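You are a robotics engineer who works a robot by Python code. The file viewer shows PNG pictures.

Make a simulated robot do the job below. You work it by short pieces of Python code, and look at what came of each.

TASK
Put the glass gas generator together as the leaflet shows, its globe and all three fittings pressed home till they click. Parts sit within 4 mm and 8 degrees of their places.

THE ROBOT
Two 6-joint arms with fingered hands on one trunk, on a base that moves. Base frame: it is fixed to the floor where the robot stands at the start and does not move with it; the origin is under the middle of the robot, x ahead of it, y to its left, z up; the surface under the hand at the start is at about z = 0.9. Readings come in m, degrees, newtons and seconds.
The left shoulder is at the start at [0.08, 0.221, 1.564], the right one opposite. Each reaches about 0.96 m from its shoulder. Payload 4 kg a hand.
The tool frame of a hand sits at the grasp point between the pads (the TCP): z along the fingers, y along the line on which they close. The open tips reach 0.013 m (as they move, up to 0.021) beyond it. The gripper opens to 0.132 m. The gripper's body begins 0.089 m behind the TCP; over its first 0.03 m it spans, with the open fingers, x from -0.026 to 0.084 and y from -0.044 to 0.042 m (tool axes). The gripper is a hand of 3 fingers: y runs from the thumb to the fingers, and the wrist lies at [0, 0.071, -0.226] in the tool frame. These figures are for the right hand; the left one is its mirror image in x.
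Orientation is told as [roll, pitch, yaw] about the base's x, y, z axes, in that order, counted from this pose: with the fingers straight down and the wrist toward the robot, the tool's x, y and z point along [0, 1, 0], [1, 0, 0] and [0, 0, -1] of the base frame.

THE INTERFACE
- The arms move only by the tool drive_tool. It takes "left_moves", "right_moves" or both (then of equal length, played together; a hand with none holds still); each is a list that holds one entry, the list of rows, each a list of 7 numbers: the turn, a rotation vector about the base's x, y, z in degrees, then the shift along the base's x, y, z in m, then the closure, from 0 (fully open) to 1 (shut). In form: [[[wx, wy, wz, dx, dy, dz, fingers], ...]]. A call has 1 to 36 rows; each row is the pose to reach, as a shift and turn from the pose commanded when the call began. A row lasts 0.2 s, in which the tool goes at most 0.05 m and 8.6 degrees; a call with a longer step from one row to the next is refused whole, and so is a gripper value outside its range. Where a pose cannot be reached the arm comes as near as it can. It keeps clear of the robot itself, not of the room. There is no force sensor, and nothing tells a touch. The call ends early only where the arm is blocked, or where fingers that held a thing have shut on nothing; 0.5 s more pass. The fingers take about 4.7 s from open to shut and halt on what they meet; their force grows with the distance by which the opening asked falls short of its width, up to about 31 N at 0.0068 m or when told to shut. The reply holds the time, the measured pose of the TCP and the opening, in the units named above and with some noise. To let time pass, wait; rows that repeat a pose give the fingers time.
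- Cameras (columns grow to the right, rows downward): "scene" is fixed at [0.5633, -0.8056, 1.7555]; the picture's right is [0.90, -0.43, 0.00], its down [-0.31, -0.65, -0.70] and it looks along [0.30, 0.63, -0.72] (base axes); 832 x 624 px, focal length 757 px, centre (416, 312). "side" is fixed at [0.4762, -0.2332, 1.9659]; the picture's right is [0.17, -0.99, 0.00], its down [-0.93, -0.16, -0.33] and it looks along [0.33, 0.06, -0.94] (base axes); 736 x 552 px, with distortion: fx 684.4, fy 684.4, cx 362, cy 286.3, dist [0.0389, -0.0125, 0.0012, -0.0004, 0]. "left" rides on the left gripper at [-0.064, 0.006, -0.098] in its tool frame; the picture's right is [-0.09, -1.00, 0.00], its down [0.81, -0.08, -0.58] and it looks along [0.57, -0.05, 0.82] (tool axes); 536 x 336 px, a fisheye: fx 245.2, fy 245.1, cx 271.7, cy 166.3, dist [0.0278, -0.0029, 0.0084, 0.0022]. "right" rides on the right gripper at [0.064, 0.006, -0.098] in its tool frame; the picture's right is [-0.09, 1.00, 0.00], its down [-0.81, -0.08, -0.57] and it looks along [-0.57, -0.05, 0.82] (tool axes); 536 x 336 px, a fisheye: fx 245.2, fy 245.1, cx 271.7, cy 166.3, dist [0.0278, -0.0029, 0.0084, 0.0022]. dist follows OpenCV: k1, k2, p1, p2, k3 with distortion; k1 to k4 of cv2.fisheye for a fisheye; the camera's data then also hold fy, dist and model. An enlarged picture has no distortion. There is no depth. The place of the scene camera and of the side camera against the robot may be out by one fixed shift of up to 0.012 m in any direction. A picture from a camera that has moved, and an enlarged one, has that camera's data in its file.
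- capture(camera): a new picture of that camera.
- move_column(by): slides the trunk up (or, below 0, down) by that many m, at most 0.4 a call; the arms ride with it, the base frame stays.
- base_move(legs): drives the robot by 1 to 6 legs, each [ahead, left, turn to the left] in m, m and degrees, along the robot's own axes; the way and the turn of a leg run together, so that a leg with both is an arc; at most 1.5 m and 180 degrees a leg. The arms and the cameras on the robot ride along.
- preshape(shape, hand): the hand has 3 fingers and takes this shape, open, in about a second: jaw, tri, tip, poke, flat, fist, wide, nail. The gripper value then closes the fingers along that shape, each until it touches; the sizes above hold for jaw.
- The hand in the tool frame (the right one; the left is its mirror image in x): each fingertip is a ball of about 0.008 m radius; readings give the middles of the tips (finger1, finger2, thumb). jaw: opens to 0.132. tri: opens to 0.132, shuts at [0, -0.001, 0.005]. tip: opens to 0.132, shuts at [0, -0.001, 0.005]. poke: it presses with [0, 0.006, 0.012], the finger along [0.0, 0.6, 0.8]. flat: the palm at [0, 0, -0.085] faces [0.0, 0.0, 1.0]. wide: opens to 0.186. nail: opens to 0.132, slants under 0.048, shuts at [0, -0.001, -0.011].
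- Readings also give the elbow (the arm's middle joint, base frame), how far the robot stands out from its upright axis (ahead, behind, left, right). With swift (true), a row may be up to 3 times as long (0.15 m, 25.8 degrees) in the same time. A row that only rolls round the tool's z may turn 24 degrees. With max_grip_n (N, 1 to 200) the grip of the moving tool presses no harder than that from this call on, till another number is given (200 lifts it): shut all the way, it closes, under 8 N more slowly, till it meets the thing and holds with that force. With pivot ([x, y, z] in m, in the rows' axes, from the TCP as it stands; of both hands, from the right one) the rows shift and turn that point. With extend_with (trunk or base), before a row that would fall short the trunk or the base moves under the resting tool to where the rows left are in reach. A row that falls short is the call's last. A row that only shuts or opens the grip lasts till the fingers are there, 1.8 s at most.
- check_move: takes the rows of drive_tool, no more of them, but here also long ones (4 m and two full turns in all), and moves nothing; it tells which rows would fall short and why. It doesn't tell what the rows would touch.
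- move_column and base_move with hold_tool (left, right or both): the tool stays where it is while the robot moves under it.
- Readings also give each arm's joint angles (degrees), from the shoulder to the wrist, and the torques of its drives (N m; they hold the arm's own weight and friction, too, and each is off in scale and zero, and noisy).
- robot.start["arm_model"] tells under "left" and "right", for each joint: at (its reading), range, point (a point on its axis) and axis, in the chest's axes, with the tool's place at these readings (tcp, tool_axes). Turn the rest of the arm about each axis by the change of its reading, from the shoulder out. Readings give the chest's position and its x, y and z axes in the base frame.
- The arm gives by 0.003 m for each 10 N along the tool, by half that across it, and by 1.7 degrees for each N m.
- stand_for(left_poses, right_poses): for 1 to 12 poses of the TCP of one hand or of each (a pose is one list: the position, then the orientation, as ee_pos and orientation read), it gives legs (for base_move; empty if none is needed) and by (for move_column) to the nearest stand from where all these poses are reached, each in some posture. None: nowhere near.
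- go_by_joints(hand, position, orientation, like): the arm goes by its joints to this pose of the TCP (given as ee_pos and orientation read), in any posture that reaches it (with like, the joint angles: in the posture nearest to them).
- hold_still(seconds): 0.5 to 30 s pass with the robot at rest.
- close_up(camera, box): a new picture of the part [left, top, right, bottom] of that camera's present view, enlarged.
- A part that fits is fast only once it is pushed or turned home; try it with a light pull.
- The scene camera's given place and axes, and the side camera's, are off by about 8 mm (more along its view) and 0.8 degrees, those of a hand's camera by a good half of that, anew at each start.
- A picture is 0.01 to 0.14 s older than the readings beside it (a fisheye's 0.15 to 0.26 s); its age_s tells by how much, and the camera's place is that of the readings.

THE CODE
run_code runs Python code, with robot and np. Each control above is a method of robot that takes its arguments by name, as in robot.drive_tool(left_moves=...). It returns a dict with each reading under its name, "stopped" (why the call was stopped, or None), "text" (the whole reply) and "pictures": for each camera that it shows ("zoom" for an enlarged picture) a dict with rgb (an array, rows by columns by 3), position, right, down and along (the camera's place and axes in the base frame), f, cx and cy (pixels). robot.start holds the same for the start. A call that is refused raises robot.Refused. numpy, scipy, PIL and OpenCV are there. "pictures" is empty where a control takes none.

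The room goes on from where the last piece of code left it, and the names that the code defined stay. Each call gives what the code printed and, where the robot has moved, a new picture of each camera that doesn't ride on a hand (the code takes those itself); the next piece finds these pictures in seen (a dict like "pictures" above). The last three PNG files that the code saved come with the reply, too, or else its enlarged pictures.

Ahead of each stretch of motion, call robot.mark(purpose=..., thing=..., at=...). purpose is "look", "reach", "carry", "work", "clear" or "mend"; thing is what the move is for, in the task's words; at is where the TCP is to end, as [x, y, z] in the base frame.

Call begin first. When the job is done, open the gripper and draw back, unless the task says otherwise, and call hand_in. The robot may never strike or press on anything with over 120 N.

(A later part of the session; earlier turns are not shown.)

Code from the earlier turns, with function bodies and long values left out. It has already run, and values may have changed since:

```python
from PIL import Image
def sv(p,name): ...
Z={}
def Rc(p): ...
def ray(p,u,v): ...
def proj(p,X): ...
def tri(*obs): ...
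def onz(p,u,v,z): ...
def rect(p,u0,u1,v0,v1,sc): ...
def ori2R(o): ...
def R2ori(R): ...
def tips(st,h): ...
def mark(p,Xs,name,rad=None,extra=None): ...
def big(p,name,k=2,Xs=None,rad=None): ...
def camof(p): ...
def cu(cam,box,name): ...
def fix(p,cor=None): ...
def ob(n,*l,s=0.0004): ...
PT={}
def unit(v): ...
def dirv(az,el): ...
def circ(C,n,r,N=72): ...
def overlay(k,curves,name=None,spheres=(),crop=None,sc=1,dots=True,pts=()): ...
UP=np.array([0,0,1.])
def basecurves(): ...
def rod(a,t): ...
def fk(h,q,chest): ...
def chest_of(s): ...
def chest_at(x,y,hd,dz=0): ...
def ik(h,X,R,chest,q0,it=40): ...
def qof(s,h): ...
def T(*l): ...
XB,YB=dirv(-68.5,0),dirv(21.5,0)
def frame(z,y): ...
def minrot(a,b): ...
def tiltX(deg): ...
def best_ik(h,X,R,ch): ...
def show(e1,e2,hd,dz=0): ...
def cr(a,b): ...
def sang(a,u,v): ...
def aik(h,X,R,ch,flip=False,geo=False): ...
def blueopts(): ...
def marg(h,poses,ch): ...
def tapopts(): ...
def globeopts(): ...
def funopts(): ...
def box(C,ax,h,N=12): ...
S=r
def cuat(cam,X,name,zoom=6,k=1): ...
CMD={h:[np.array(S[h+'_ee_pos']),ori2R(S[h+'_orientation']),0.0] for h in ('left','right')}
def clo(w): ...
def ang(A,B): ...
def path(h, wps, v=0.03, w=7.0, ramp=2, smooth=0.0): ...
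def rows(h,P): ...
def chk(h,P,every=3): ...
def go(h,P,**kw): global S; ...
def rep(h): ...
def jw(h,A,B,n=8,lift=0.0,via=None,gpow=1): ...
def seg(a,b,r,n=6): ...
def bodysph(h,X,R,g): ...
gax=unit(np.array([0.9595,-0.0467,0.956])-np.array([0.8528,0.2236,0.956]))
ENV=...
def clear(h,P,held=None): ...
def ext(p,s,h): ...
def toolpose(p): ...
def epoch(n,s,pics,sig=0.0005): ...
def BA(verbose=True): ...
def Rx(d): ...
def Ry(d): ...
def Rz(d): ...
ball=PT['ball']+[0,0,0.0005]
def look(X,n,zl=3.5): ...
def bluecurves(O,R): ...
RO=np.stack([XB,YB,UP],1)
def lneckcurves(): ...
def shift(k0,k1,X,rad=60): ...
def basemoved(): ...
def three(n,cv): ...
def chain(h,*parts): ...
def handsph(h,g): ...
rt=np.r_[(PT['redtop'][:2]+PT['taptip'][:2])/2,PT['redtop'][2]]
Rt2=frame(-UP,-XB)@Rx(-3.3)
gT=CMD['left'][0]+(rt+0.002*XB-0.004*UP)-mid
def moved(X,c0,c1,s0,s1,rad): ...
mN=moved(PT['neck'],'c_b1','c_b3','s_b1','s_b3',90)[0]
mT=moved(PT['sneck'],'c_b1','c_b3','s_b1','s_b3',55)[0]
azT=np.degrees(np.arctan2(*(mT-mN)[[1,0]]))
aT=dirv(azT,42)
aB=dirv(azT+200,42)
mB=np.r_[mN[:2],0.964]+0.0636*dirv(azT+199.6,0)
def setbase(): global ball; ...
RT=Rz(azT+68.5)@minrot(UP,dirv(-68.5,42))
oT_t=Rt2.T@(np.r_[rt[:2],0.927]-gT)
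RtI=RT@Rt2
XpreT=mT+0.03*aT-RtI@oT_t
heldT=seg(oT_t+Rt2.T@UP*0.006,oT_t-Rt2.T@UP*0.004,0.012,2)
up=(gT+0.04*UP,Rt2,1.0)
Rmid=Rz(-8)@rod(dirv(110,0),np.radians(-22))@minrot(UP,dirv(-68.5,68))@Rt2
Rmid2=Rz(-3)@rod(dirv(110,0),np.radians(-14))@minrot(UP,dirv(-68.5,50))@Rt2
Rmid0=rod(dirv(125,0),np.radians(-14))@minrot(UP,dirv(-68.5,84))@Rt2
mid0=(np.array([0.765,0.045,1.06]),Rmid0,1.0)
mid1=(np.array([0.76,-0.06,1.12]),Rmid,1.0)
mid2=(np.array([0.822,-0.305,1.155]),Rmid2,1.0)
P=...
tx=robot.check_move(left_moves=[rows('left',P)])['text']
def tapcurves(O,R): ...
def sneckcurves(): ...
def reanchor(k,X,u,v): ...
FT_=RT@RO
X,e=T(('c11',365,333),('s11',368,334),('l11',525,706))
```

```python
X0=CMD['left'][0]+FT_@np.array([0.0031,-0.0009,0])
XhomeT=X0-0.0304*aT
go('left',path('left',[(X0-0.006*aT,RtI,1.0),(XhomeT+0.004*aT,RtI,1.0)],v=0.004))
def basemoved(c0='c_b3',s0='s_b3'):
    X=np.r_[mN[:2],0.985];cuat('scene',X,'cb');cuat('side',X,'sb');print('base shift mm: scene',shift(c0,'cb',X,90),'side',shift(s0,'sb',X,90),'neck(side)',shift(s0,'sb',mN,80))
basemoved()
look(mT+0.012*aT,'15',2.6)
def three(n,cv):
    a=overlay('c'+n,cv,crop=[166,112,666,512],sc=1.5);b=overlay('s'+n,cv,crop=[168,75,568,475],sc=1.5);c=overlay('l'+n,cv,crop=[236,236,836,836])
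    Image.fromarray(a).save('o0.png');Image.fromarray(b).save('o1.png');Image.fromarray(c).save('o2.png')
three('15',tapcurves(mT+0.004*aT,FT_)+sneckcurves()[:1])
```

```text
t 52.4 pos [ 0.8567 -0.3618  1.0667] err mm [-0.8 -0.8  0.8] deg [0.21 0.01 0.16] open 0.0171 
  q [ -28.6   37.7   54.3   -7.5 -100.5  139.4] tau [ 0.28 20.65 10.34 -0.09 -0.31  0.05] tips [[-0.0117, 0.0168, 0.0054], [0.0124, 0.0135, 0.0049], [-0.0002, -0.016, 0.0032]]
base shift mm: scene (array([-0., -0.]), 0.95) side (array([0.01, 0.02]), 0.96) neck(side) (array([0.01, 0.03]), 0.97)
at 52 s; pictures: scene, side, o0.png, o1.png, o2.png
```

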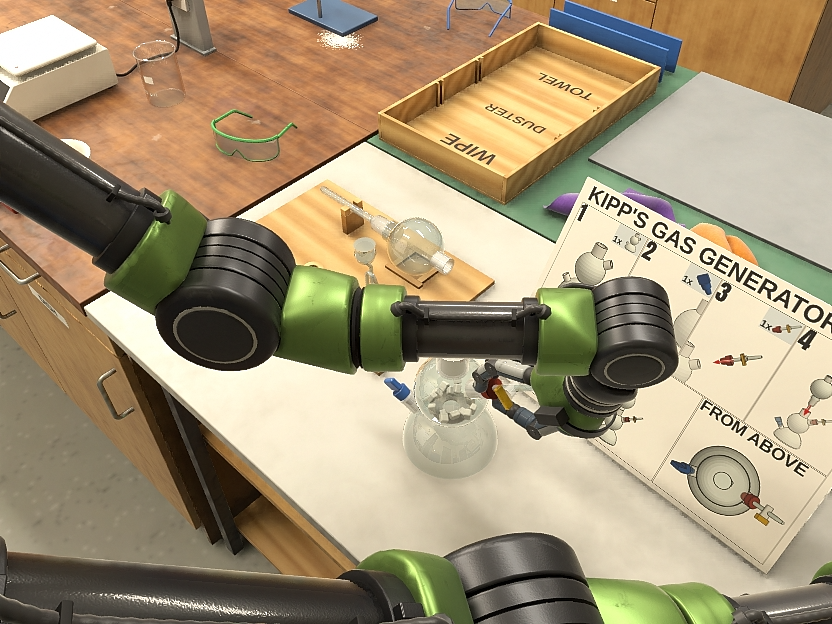

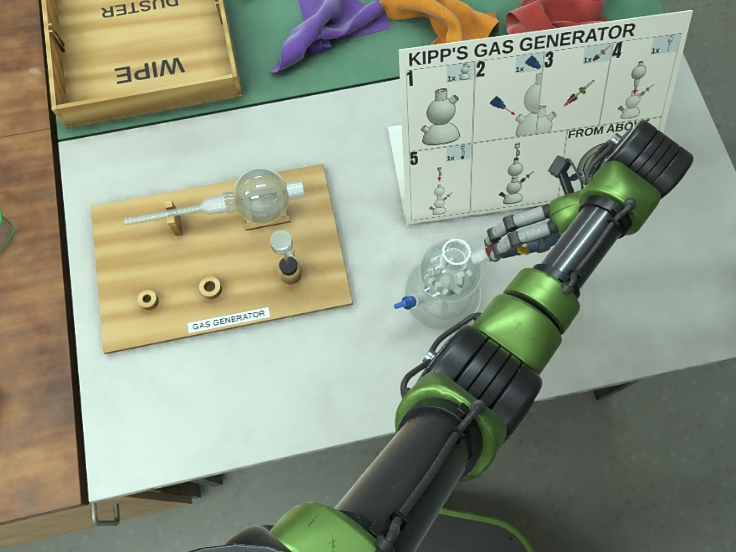

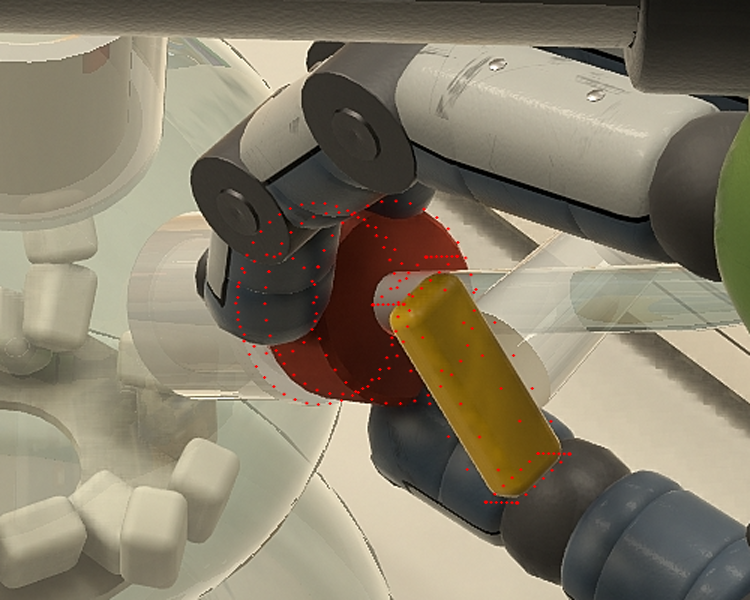

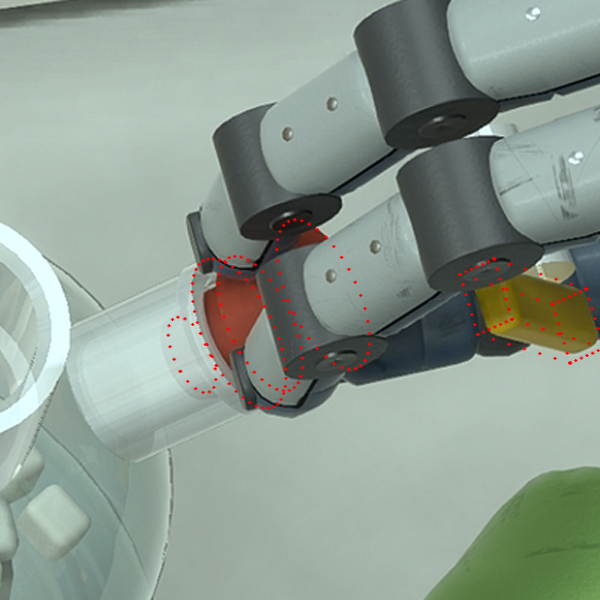

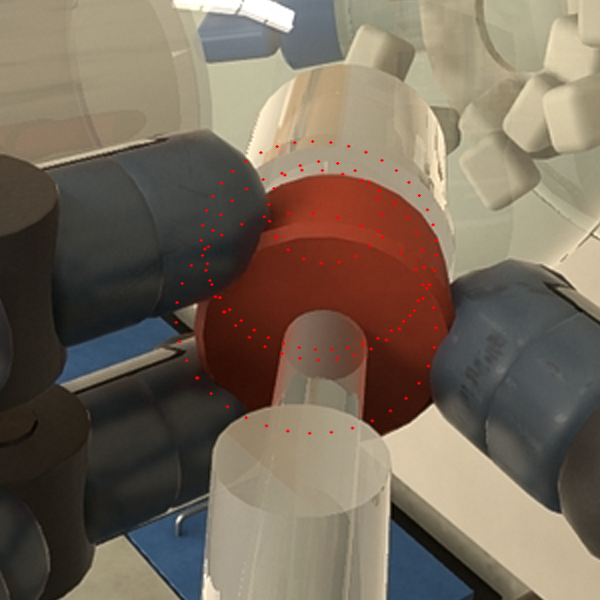

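```python
XhomeT=CMD['left'][0]-0.0045*aT
X1=XhomeT-0.0033*aT-0.001*UP
robot.mark(purpose='work',thing='red tap',at=X1.tolist())
go('left',path('left',[(XhomeT,RtI,1.0),(X1,RtI,1.0)],v=0.0016))
basemoved();look(mT+0.012*aT,'16',2.6);three('16',tapcurves(mT,FT_)+sneckcurves()[:1])
yel=mT+FT_@np.array([0,-0.0168,0.047])
Y=moved(yel,'c15','c16','s15','s16',28);print((Y[0]-yel)@FT_*1000,Y[1:])
```

```text
t 54.2 pos [ 0.8551 -0.36    1.0633] err mm [-0.3 -4.4  3.7] deg [ 0.35 -0.07  0.1 ] open 0.0171 
  q [ -28.4   37.1   54.8   -7.6 -100.3  139.1] tau [ 1.65 15.66  6.3   0.02 -0.3   0.1 ] tips [[-0.0125, 0.017, 0.0052], [0.0124, 0.0135, 0.0049], [-0.0002, -0.016, 0.0032]]
base shift mm: scene (array([-0.02,  0.  ]), 0.95) side (array([-0.01,  0.03]), 0.96) neck(side) (array([-0.01,  0.04]), 0.97)
[-0.5944 -0.2373 -3.4173] ([0.0, 0.0], 0.87, 0.9)
at 54 s; pictures: scene, side, o0.png, o1.png, o2.png
```

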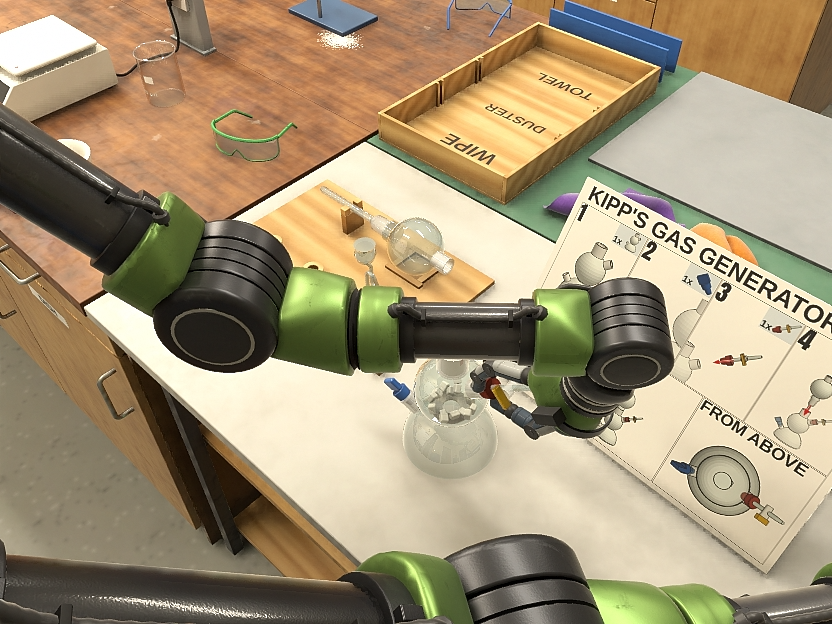

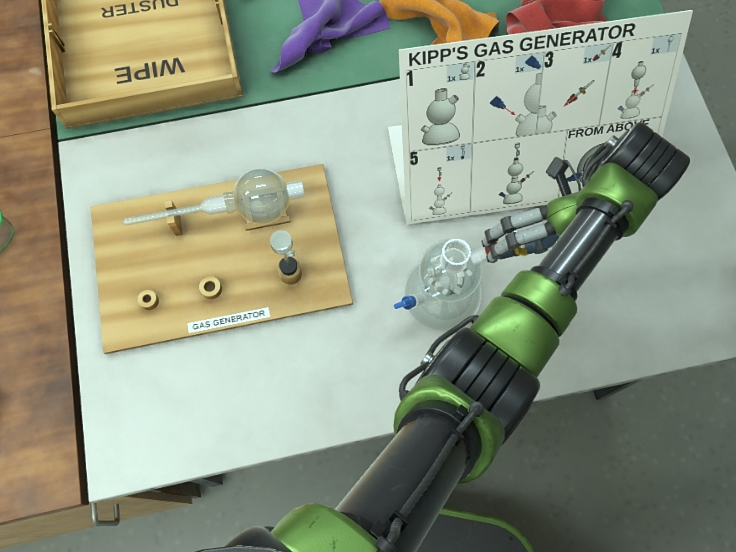

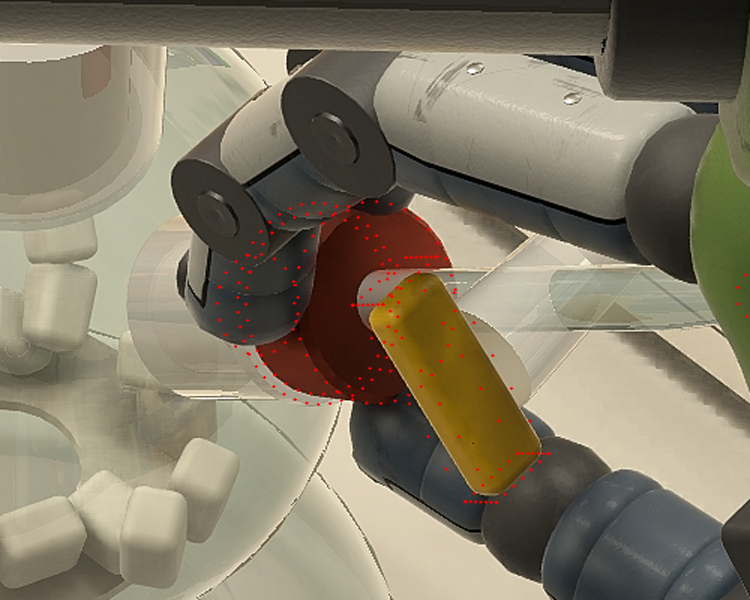

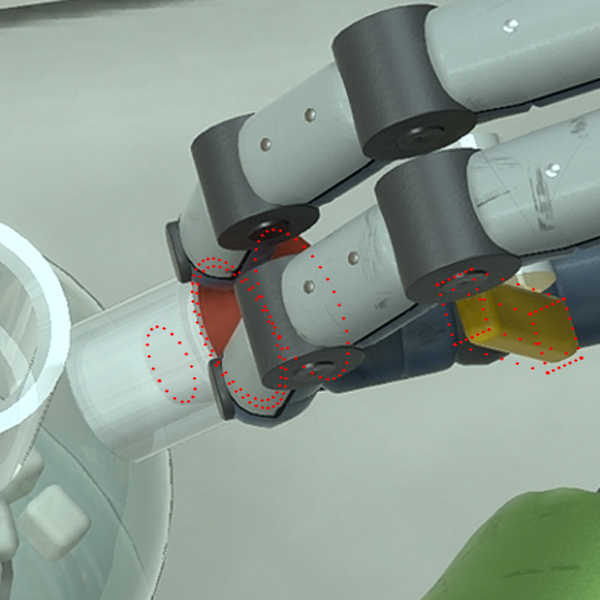

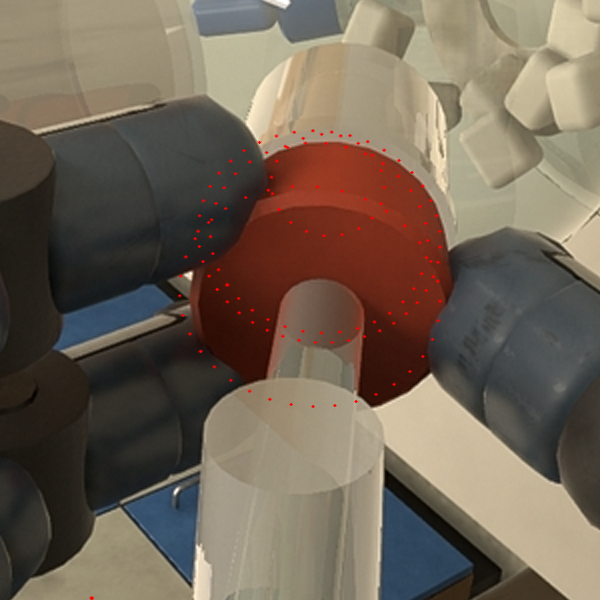

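```python
XnT=XhomeT+0.0011*aT
X1=XnT+0.003*aT
robot.mark(purpose='work',thing='red tap',at=X1.tolist())
go('left',path('left',[(XnT,RtI,1.0),(X1,RtI,1.0)],v=0.0018))
basemoved();look(mT+0.012*aT,'17',2.6);three('17',[])
yel=mT+FT_@np.array([0,-0.0168,0.045])
Y=moved(yel,'c16','c17','s16','s17',28);print((Y[0]-yel)@FT_*1000,Y[1:],shift('s16','s17',yel,28),shift('s16','s17',mT-0.02*aT,35))
```

```text
t 56.0 pos [ 0.8566 -0.3597  1.0663] err mm [-0.8  1.1  0.7] deg [0.09 0.04 0.14] open 0.0163 
  q [ -28.6   37.2   55.    -7.5 -100.7  139.2] tau [-0.57 24.39 11.91 -0.48 -0.73  0.05] tips [[-0.0119, 0.0159, 0.0049], [0.0124, 0.0135, 0.0049], [-0.0004, -0.0165, 0.0032]]
base shift mm: scene (array([0.38, 0.51]), 0.94) side (array([0.78, 0.08]), 0.95) neck(side) (array([0.75, 0.08]), 0.96)
[-0.142  -0.5557  0.671 ] ([0.0, 0.0], 0.89, 0.84) (array([0.66, 0.22]), 0.84) (array([0.77, 0.16]), 0.84)
at 56 s; pictures: scene, side, o0.png, o1.png, o2.png
```

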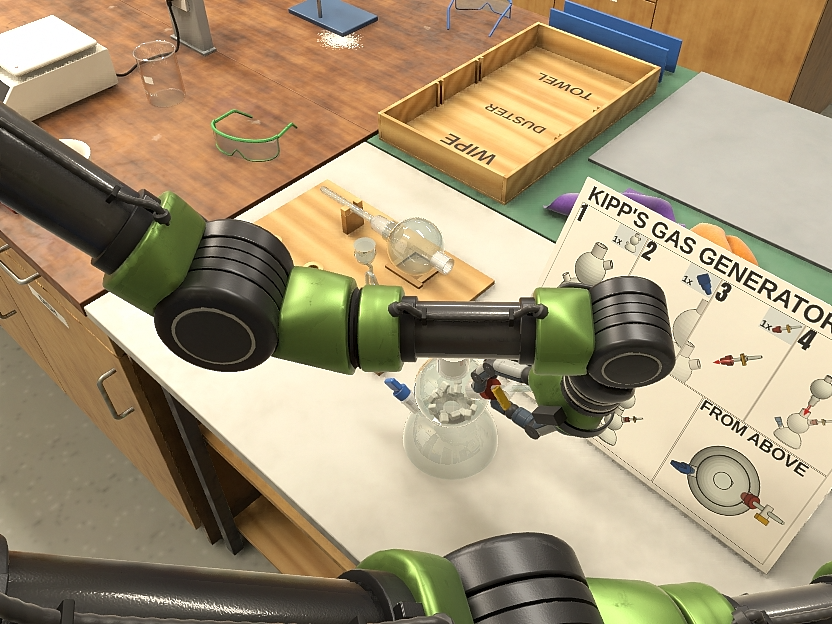

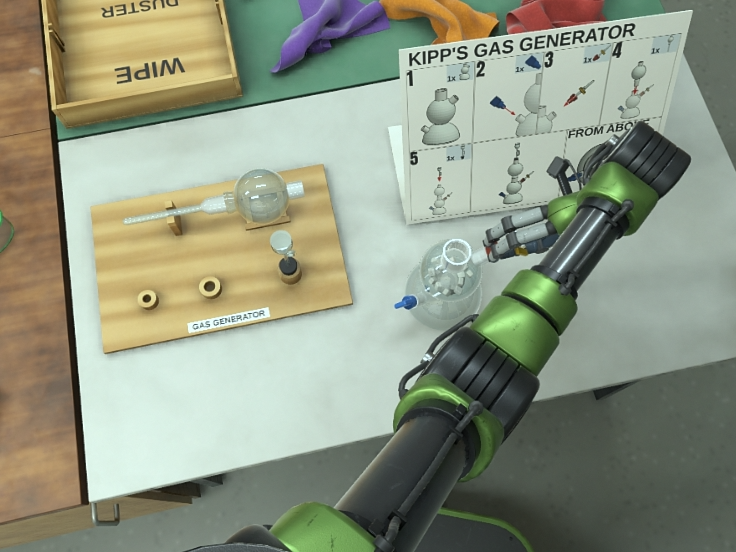

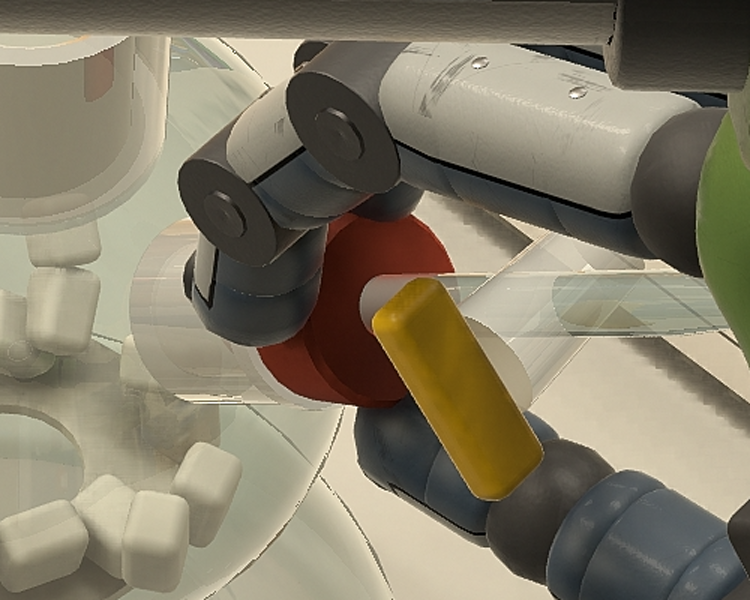

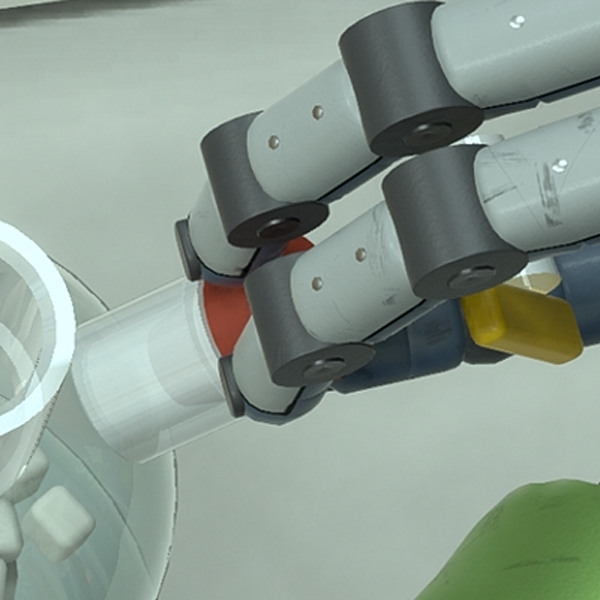

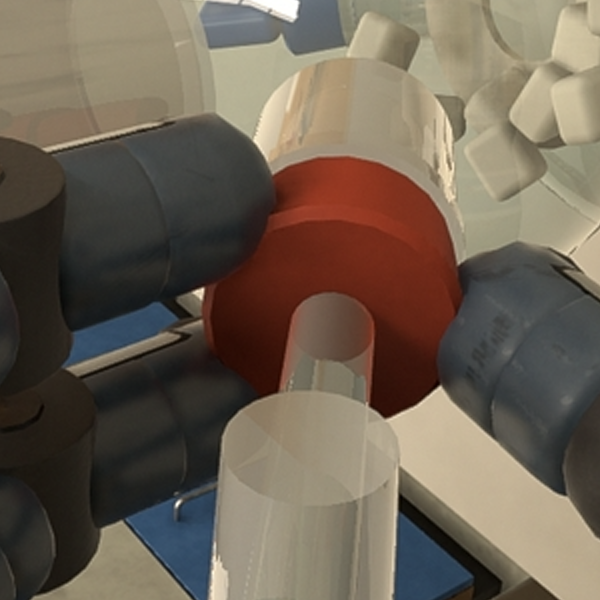

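```python
G=PT['globe'].copy();ch=chest_of(S)
ENV['tap']=seg(mT+0.02*aT,mT+0.082*aT,0.0045,12)+[(*(mT+0.006*aT),0.0135)]+seg(mT+FT_@[-0.011,-0.017,0.0445],mT+FT_@[0.011,-0.017,0.0445],0.006,5)+seg(mT+FT_@[0,-0.008,0.0445],mT+FT_@[0,0.008,0.0445],0.007,3)
res=[]
for az in list(range(-45,46,15))+list(range(135,226,15)):
  for th in (-45,-30,-15,0,15,30,45):
    for ph in (-15,0,15):
      y=Rz(az)@YB;R=frame(rod(y,-np.radians(th))@-UP,y)@Rx(ph)
      for yw in range(-60,181,15):
        R2=Rz(yw)@minrot(XB,UP)@R
        ps_=[(G,R),(G+0.04*UP,R),(ball+[0,0,.32],R2),(ball+[0,0,.135],R2)]
        m=marg('left',ps_,ch)
        if m>8:
            Q=np.array([aik('left',*x,ch) for x in ps_]);q0=qof(S,'left')
            cost=np.abs(Q[0]-q0).max()+np.abs(Q[2]-Q[1]).max()+np.abs(Q[3]-Q[2]).max()
            if np.abs(Q[:,4]).min()>25: res.append((round(cost),round(m),(az,th,ph,yw),np.round(Q[[0,2,3]]).astype(int).tolist(),np.round(R2[:,2],2),np.round(R2[:,1],2)))
res.sort(key=lambda a:a[0])
for a in res[:8]:print(a)
print()
for az in (0,15,30,45,150,165,180,195,210,225):
    for a in [a for a in res if a[2][0]==az and a[2][2]==0][:2]:print(a)
```

```text
(156, 22, (135, 15, 15, -30), [[27, 14, 72, 46, -47, 102], [16, 0, 111, 111, -57, 149], [16, 1, 79, 125, -72, 118]], array([ 0.22, -0.98,  0.01]), array([-0.67, -0.15, -0.73]))
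(158, 12, (135, 15, 0, -15), [[22, 20, 68, 23, -51, 122], [16, 0, 119, 93, -56, 159], [16, -4, 92, 112, -63, 124]], array([ 0.29, -0.94, -0.18]), array([-0.7 , -0.08, -0.71]))
(158, 26, (135, 15, 15, -15), [[27, 14, 72, 46, -47, 102], [13, -8, 120, 109, -41, 142], [13, -8, 89, 133, -57, 106]], array([ 0.46, -0.89,  0.01]), array([-0.6 , -0.32, -0.73]))
(159, 10, (135, 15, 0, 0), [[22, 20, 68, 23, -51, 122], [12, -9, 128, 83, -39, 161], [12, -12, 100, 119, -45, 113]], array([ 0.52, -0.83, -0.18]), array([-0.66, -0.26, -0.71]))
(160, 9, (135, 0, -15, 0), [[21, 37, 43, 19, -63, 130], [17, 4, 115, 95, -61, 162], [17, 0, 88, 110, -68, 128]], array([ 0.18, -0.97, -0.18]), array([-0.73, -0.01, -0.68]))
(160, 12, (135, 15, 0, -30), [[22, 20, 68, 23, -51, 122], [17, 9, 109, 101, -70, 159], [17, 6, 81, 110, -78, 128]], array([ 0.04, -0.98, -0.18]), array([-0.7 ,  0.1 , -0.71]))
(161, 18, (135, 15, 15, -45), [[27, 14, 72, 46, -47, 102], [16, 9, 100, 114, -71, 153], [16, 11, 67, 120, -85, 124]], array([-0.04, -1.  ,  0.01]), array([-0.68,  0.02, -0.73]))
(163, 8, (135, 0, -15, 15), [[21, 37, 43, 19, -63, 130], [14, -5, 125, 86, -46, 163], [14, -9, 97, 114, -52, 121]], array([ 0.43, -0.89, -0.18]), array([-0.7 , -0.2 , -0.68]))

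(171, 12, (150, -15, 0, 0), [[29, 33, 47, 40, -59, 134], [14, -3, 109, 116, -47, 159], [14, 0, 75, 133, -66, 128]], array([ 0.23, -0.95,  0.22]), array([-0.81, -0.32, -0.5 ]))
(177, 14, (150, -15, 0, 15), [[29, 33, 47, 40, -59, 134], [9, -11, 117, 122, -31, 145], [9, -8, 83, 147, -53, 111]], array([ 0.47, -0.85,  0.22]), array([-0.7 , -0.52, -0.5 ]))
(254, 15, (165, -15, 0, 45), [[29, 28, 56, 32, -53, 152], [-16, -20, 126, -104, -30, 2], [-16, -17, 93, -139, -47, 44]], array([ 0.86, -0.45,  0.25]), array([-0.39, -0.89, -0.26]))
(255, 15, (165, -15, 0, 60), [[29, 28, 56, 32, -53, 152], [-29, -17, 124, -104, -55, -9], [-28, -14, 90, -120, -67, 24]], array([ 0.95, -0.21,  0.25]), array([-0.14, -0.96, -0.26]))
(296, 9, (180, -45, 0, 60), [[38, 33, 37, 64, -51, 147], [-28, -8, 102, -124, -71, 41], [-28, 2, 58, -128, -91, 68]], array([ 0.7 , -0.1 ,  0.71]), array([-0.15, -0.99, -0.  ]))
(298, 9, (180, -45, 0, 75), [[38, 33, 37, 64, -51, 147], [-32, -3, 96, -123, -87, 30], [-32, 9, 50, -119, -106, 60]], array([0.7 , 0.08, 0.71]), array([ 0.11, -0.99, -0.  ]))
(385, 17, (195, 15, 0, 0), [[13, 29, 55, -33, -54, -148], [13, 4, 130, 41, -77, -118], [13, -7, 109, 53, -54, -144]], array([ 0.29, -0.92, -0.25]), array([-0.9 , -0.35,  0.26]))
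(386, 8, (195, 30, 0, 0), [[8, 37, 36, -51, -57, -139], [10, 13, 131, 33, -93, -120], [10, -3, 114, 36, -65, -138]], array([ 0.2 , -0.85, -0.48]), array([-0.9 , -0.35,  0.26]))
(369, 11, (210, 0, 0, 15), [[17, 26, 61, -27, -55, -135], [8, -9, 136, 27, -61, -88], [8, -16, 111, 46, -33, -115]], array([ 0.59, -0.8 ,  0.  ]), array([-0.7 , -0.52,  0.5 ]))
(373, 13, (210, 15, 0, 0), [[12, 34, 45, -40, -60, -131], [14, 8, 128, 42, -88, -106], [14, -4, 107, 47, -65, -129]], array([ 0.23, -0.95, -0.22]), array([-0.81, -0.32,  0.5 ]))
(356, 17, (225, -15, 0, 0), [[20, 20, 68, -25, -53, -118], [12, -7, 130, 44, -64, -84], [12, -13, 103, 63, -44, -115]], array([ 0.52, -0.83,  0.18]), array([-0.66, -0.26,  0.71]))
(356, 11, (225, 0, 0, 15), [[15, 28, 57, -35, -62, -118], [9, -6, 136, 29, -74, -76], [9, -15, 112, 40, -45, -98]], array([ 0.59, -0.8 ,  0.  ]), array([-0.57, -0.42,  0.71]))
at 56 s; pictures: none, as the robot has not moved
```

```python
y=Rz(141)@YB;Rg=frame(rod(y,-np.radians(10))@-UP,y)@Rx(8)
RG=Rz(-15)@minrot(XB,UP);RgI=RG@Rg
cG_t=np.array([0,0.0,0.003])
gG=G-Rg@cG_t
for X,R in ((gG,Rg),(ball+[0,0,.32],RgI),(ball+[0,0,.135],RgI)):print(np.round(aik('left',X,R,ch)))
Xr=CMD['left'][0]-0.0018*aT
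wT=clo(0.048)
Pa=[(Xr,RtI,1.0),(Xr,RtI,wT)]
b1=(Xr+0.03*aT+0.012*FT_[:,1],RtI,wT)
b2=(Xr+0.055*aT+0.034*FT_[:,1],RtI,wT)
b3=(b2[0]+0.05*UP+0.01*YB-0.012*XB,rod(dirv(110,0),np.radians(-8))@RtI,wT)
preG=gG-0.06*Rg[:,2];wG=clo(0.122)
Pb=chain('left',lambda c:Pa,lambda c:path('left',[b1,b2,b3]+jw('left',b3,(preG-0.04*Rg[:,2],Rg,wG),via=0.02*UP)+[(preG,Rg,wG)],v=0.028))
chk('left',Pb,2);clear('left',Pb[1:]);clear('left',Pb[4:])
clear('left',[(gG,Rg,wG)])
ag=Rg.T@gax
heldG=[(*cG_t,0.047)]+seg(cG_t+0.05*ag,cG_t+0.06*ag,0.017,2)+seg(cG_t-0.05*ag,cG_t-0.09*ag,0.018,3)+seg(cG_t-0.1*ag,cG_t-0.217*ag,0.006,20)
XhiG=mN+(0.222+0.018)*UP-RgI@cG_t
upG=(gG+0.05*UP,Rg,1.0)
Pc=chain('left',lambda c:[(gG,Rg,1.0)],lambda c:path('left',[upG]+jw('left',upG,(XhiG+0.015*UP,RgI,1.0),via=0.09*UP+0.01*YB)+[(XhiG,RgI,1.0)],v=0.025,w=5))
print(len(Pc));ee=ENV.pop('globe');clear('left',Pc,heldG);ENV['globe']=ee
print([np.round(aik('left',p[0],p[1],ch)).astype(int).tolist() for p in Pc[::3]])
```

```text
[ 25.  18.  70.  32. -49. 121.]
[ 15.  -3. 118.  99. -49. 160.]
[ 15.  -5.  88. 120. -60. 124.]
24 rows
0 [ 0.8569 -0.3595  1.0644] [ -0. -51. 111.] 1.0 [ -28.   38.   53.   -7. -100.  139.]
2 [ 0.8608 -0.363   1.0685] [  0. -51. 111.] 0.64 [ -29.   39.   52.   -7. -100.  139.]
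4 [ 0.8923 -0.381   1.0969] [ -1. -51. 111.] 0.64 [-29.  48.  41.  -8. -97. 140.]
6 [ 0.9069 -0.3713  1.1391] [-10. -50. 118.] 0.63 [ -28.   45.   52.  -12. -102.  139.]
8 [ 0.9089 -0.325   1.1478] [-11. -44. 123.] 0.57 [ -23.   39.   68.   -9. -104.  137.]
10 [ 0.91   -0.2712  1.1411] [-10. -35. 128.] 0.49 [ -16.   33.   79.   -3. -103.  137.]
12 [ 0.9111 -0.2164  1.131 ] [-10. -27. 133.] 0.4 [  -8.   28.   87.    3. -100.  137.]
14 [ 0.9122 -0.1641  1.1181] [-10. -18. 139.] 0.33 [  0.  24.  92.   8. -94. 137.]
16 [ 0.9132 -0.1126  1.1023] [-10. -10. 145.] 0.25 [  8.  21.  94.  14. -87. 137.]
18 [ 0.9142 -0.0606  1.0833] [-10.  -2. 152.] 0.17 [ 15.  17.  94.  19. -77. 135.]
20 [ 0.9155 -0.012   1.0613] [-10.   6. 159.] 0.1 [ 22.  15.  92.  25. -67. 133.]
22 [0.9217 0.0069 1.0238] [-10.   8. 161.] 0.08 [ 24.  15.  85.  28. -59. 129.]
23 [0.9229 0.0078 1.0172] [-10.   8. 161.] 0.08 [ 24.  15.  84.  28. -58. 129.]
every row is in reach
left fingertips at the last pose, as now bent (base frame): [[0.912, 0.024, 1.012], [0.906, 0.001, 1.008], [0.939, 0.002, 1.016]]
{'funnel': (0.016, 18), 'globe': (0.034, 22), 'base': (0.012, 0), 'leaflet': (0.072, 14), 'blue': (0.133, 0), 'tap': (0.008, 0), 'arm': (0.122, 3), 'table': (0.082, 22)}
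{'funnel': (0.016, 15), 'globe': (0.034, 19), 'base': (0.051, 0), 'leaflet': (0.072, 11), 'blue': (0.171, 9), 'tap': (0.017, 0), 'arm': (0.122, 0), 'table': (0.082, 19)}
{'funnel': (0.034, 0), 'globe': (0.012, 0), 'base': (0.207, 0), 'leaflet': (0.178, 0), 'blue': (0.21, 0), 'tap': (0.284, 0), 'arm': (0.302, 0), 'table': (0.023, 0)}
27
{'funnel': (0.034, 0), 'base': (0.193, 26), 'leaflet': (0.169, 7), 'blue': (0.21, 0), 'tap': (0.206, 26), 'arm': (0.302, 26), 'table': (0.03, 0), 'held-funnel': (0.045, 6), 'held-base': (0.022, 26), 'held-leaflet': (0.126, 7), 'held-blue': (0.132, 26), 'held-tap': (0.054, 26), 'held-arm': (0.31, 26), 'held-table': (-0.001, 0)}
[[25, 18, 70, 32, -49, 121], [25, 17, 80, 30, -56, 127], [25, 14, 93, 35, -64, 135], [26, 13, 103, 41, -68, 143], [27, 12, 112, 49, -71, 153], [27, 10, 118, 57, -69, 162], [26, 7, 122, 67, -64, 169], [23, 2, 123, 79, -57, 170], [17, -2, 120, 94, -50, 164]]
at 56 s; pictures: scene, side
```

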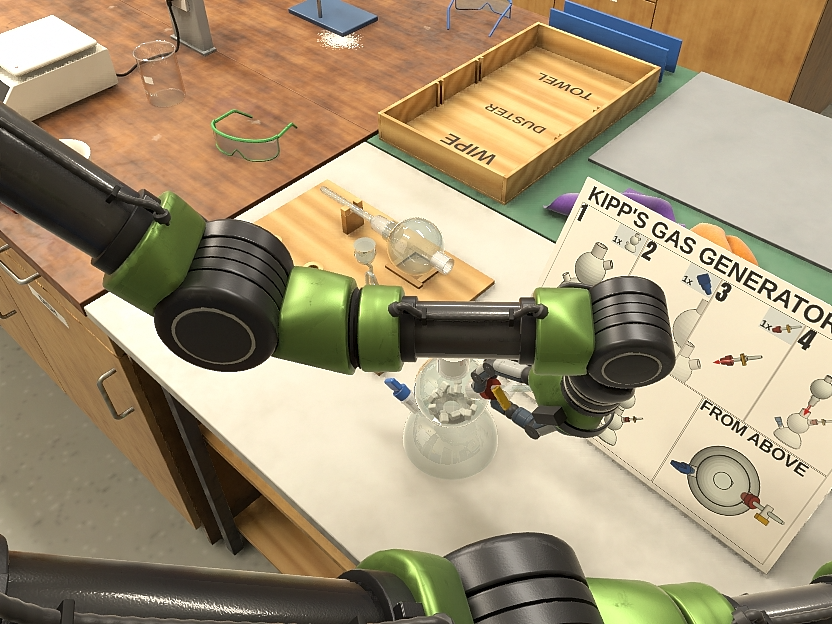

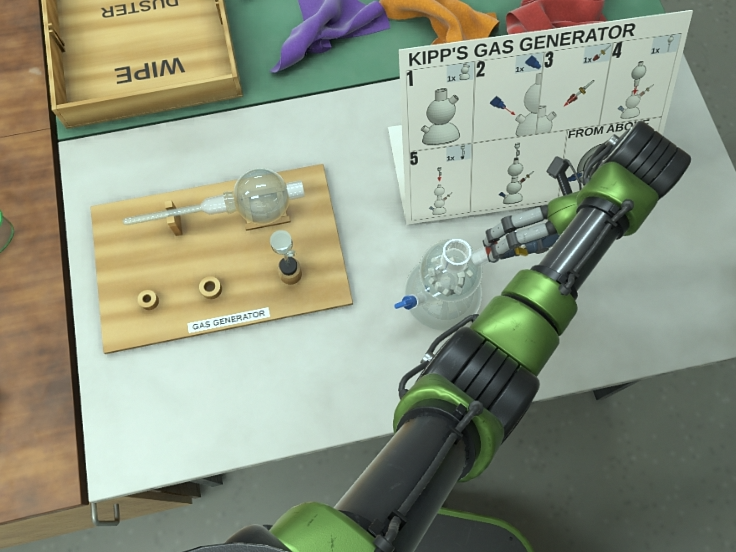

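```python
ee=ENV.pop('globe')
for az,th,ph,yw in ((141,10,8,-15),(139,5,12,-15),(139,0,15,-15),(139,5,12,-5),(139,0,12,0),(139,-8,15,-5)):
    y=Rz(az)@YB;Rg=frame(rod(y,-np.radians(th))@-UP,y)@Rx(ph);RG=Rz(yw)@minrot(XB,UP);RgI=RG@Rg;gG=G-Rg@cG_t
    ag=Rg.T@gax
    heldG=[(*cG_t,0.047)]+seg(cG_t+0.05*ag,cG_t+0.06*ag,0.017,2)+seg(cG_t-0.05*ag,cG_t-0.09*ag,0.018,3)+seg(cG_t-0.1*ag,cG_t-0.217*ag,0.006,20)
    XhiG=mN+(0.222+0.018)*UP-RgI@cG_t;upG=(gG+0.05*UP,Rg,0.3)
    Pc=chain('left',lambda c:[(gG,Rg,0.3)],lambda c:path('left',[upG]+jw('left',upG,(XhiG+0.01*UP,RgI,0.3),via=0.05*UP+0.03*YB)+[(XhiG,RgI,0.3),(XhiG-0.18*UP,RgI,0.3)],v=0.025,w=5))
    Q=np.array([aik('left',p[0],p[1],ch) for p in Pc]);print((az,th,ph,yw),np.round(Q.min(0)),np.round(Q.max(0)),np.round(RgI[:,2],2));clear('left',Pc,heldG)
ENV['globe']=ee
```

```text
(141, 10, 8, -15) [ 16.  -6.  70.  30. -66. 121.] [ 27.  18. 119. 120. -49. 164.] [ 0.33 -0.94 -0.05]
{'funnel': (0.034, 6), 'base': (0.013, 32), 'leaflet': (0.129, 10), 'blue': (0.102, 32), 'tap': (0.055, 32), 'arm': (0.302, 32), 'table': (0.025, 0), 'held-funnel': (0.025, 16), 'held-base': (-0.051, 32), 'held-leaflet': (0.116, 8), 'held-blue': (0.035, 30), 'held-tap': (0.025, 32), 'held-arm': (0.31, 24), 'held-table': (-0.001, 0)}
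(139, 5, 12, -15) [ 15.  -6.  68.  40. -66. 115.] [ 30.  19. 115. 130. -48. 156.] [ 0.32 -0.94  0.07]
{'funnel': (0.032, 0), 'base': (0.012, 32), 'leaflet': (0.131, 10), 'blue': (0.094, 32), 'tap': (0.051, 32), 'arm': (0.302, 32), 'table': (0.022, 0), 'held-funnel': (0.027, 16), 'held-base': (-0.052, 29), 'held-leaflet': (0.116, 8), 'held-blue': (0.035, 30), 'held-tap': (0.025, 32), 'held-arm': (0.31, 24), 'held-table': (-0.001, 0)}
(139, 0, 15, -15) [ 14.  -5.  65.  47. -67. 112.] [ 31.  20. 112. 136. -48. 153.] [ 0.3  -0.94  0.17]
{'funnel': (0.034, 6), 'base': (0.013, 32), 'leaflet': (0.133, 10), 'blue': (0.084, 32), 'tap': (0.049, 32), 'arm': (0.302, 32), 'table': (0.02, 0), 'held-funnel': (0.029, 16), 'held-base': (-0.052, 31), 'held-leaflet': (0.116, 8), 'held-blue': (0.035, 30), 'held-tap': (0.025, 32), 'held-arm': (0.31, 24), 'held-table': (-0.001, 0)}
(139, 5, 12, -5) [ 12. -11.  68.  40. -63. 108.] [ 29.  19. 120. 137. -37. 153.] [ 0.48 -0.87  0.07]
{'funnel': (0.032, 0), 'base': (0.012, 32), 'leaflet': (0.132, 10), 'blue': (0.086, 32), 'tap': (0.046, 32), 'arm': (0.302, 32), 'table': (0.022, 0), 'held-funnel': (0.027, 16), 'held-base': (-0.051, 32), 'held-leaflet': (0.115, 8), 'held-blue': (0.035, 30), 'held-tap': (0.025, 32), 'held-arm': (0.31, 24), 'held-table': (-0.001, 0)}
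(139, 0, 12, 0) [ 10. -12.  65.  43. -65. 103.] [ 30.  21. 119. 144. -35. 148.] [ 0.5  -0.85  0.14]
{'funnel': (0.034, 6), 'base': (0.013, 32), 'leaflet': (0.133, 10), 'blue': (0.077, 32), 'tap': (0.044, 32), 'arm': (0.302, 32), 'table': (0.023, 0), 'held-funnel': (0.03, 16), 'held-base': (-0.051, 32), 'held-leaflet': (0.116, 8), 'held-blue': (0.035, 30), 'held-tap': (0.025, 32), 'held-arm': (0.31, 24), 'held-table': (-0.001, 0)}
(139, -8, 15, -5) [ 11.  -8.  58.  51. -68. 109.] [ 33.  24. 111. 147. -43. 146.] [ 0.37 -0.89  0.27]
{'funnel': (0.035, 6), 'base': (0.012, 32), 'leaflet': (0.135, 10), 'blue': (0.069, 32), 'tap': (0.046, 32), 'arm': (0.302, 32), 'table': (0.019, 0), 'held-funnel': (0.031, 16), 'held-base': (-0.052, 31), 'held-leaflet': (0.116, 8), 'held-blue': (0.035, 30), 'held-tap': (0.025, 32), 'held-arm': (0.31, 24), 'held-table': (-0.001, 0)}
at 56 s; pictures: none, as the robot has not moved
```

```python
az,th,ph,yw=140,7,10,-15
y=Rz(az)@YB;Rg=frame(rod(y,-np.radians(th))@-UP,y)@Rx(ph);RG=Rz(yw)@minrot(XB,UP);RgI=RG@Rg;gG=G-Rg@cG_t
preG=gG-0.05*Rg[:,2]
Pb=chain('left',lambda c:Pa,lambda c:path('left',[b1,b2,b3]+jw('left',b3,(preG+0.06*UP,Rg,wG),via=0.025*UP)+[(preG,Rg,wG)],v=0.026))
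clear('left',Pb[4:]);tx=robot.check_move(left_moves=[rows('left',Pb)])['text'];print(tx)
if 'every row' in tx:
    robot.mark(purpose='clear',thing='red tap',at=b3[0].tolist())
    go('left',Pb[:2])
    robot.mark(purpose='reach',thing='globe',at=gG.tolist())
    go('left',Pb[2:]);S18=S
    cuat('scene',G+0.02*UP,'c18',5);cuat('side',G+0.02*UP,'s18',5);cuat('left',G,'l18',1.8,2)
    Xc,Rc_=toolpose('l18');tl=Xc+np.array(S['left_fingertips'])@Rc_.T;print(Xc)
    for i,k in enumerate('csl'): overlay(k+'18',[],'o%d'%i,spheres=[(G,0.046)],pts=tl)
```

```text
{'funnel': (0.032, 16), 'base': (0.05, 0), 'leaflet': (0.076, 12), 'blue': (0.181, 0), 'tap': (0.016, 0), 'globe': (0.028, 21), 'arm': (0.121, 0), 'table': (0.07, 21)}
every row is in reach
left fingertips at the last pose, as now bent (base frame): [[0.913, 0.029, 1.002], [0.907, 0.006, 0.999], [0.94, 0.007, 1.007]]
t 57.5 pos [ 0.8569 -0.3593  1.0645] err mm [0.  0.2 0.1] deg [0.17 0.13 0.32] open 0.0473 
  q [ -28.5   37.4   54.7   -7.5 -100.6  139.2] tau [ 0.02 20.9  10.62 -0.23 -0.46  0.1 ] tips [[-0.0121, 0.032, 0.0047], [0.012, 0.0319, 0.0053], [-0.0003, -0.0332, 0.0037]]
t 63.7 pos [0.9241 0.0108 1.0077] err mm [ 0.3 -1.6  0.1] deg [0.04 0.12 0.23] open 0.1227 
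  q [ 26.6  15.7  81.5  34.  -58.6 124.9] tau [-0.7  15.22 12.52  0.19  0.25 -0.02] tips [[-0.0117, 0.0695, 0.0051], [0.0112, 0.0689, 0.0045], [0.0007, -0.0699, 0.0038]]
[0.9241 0.0109 1.0075]
at 64 s; pictures: scene, side, o0.png, o1.png, o2.png
```

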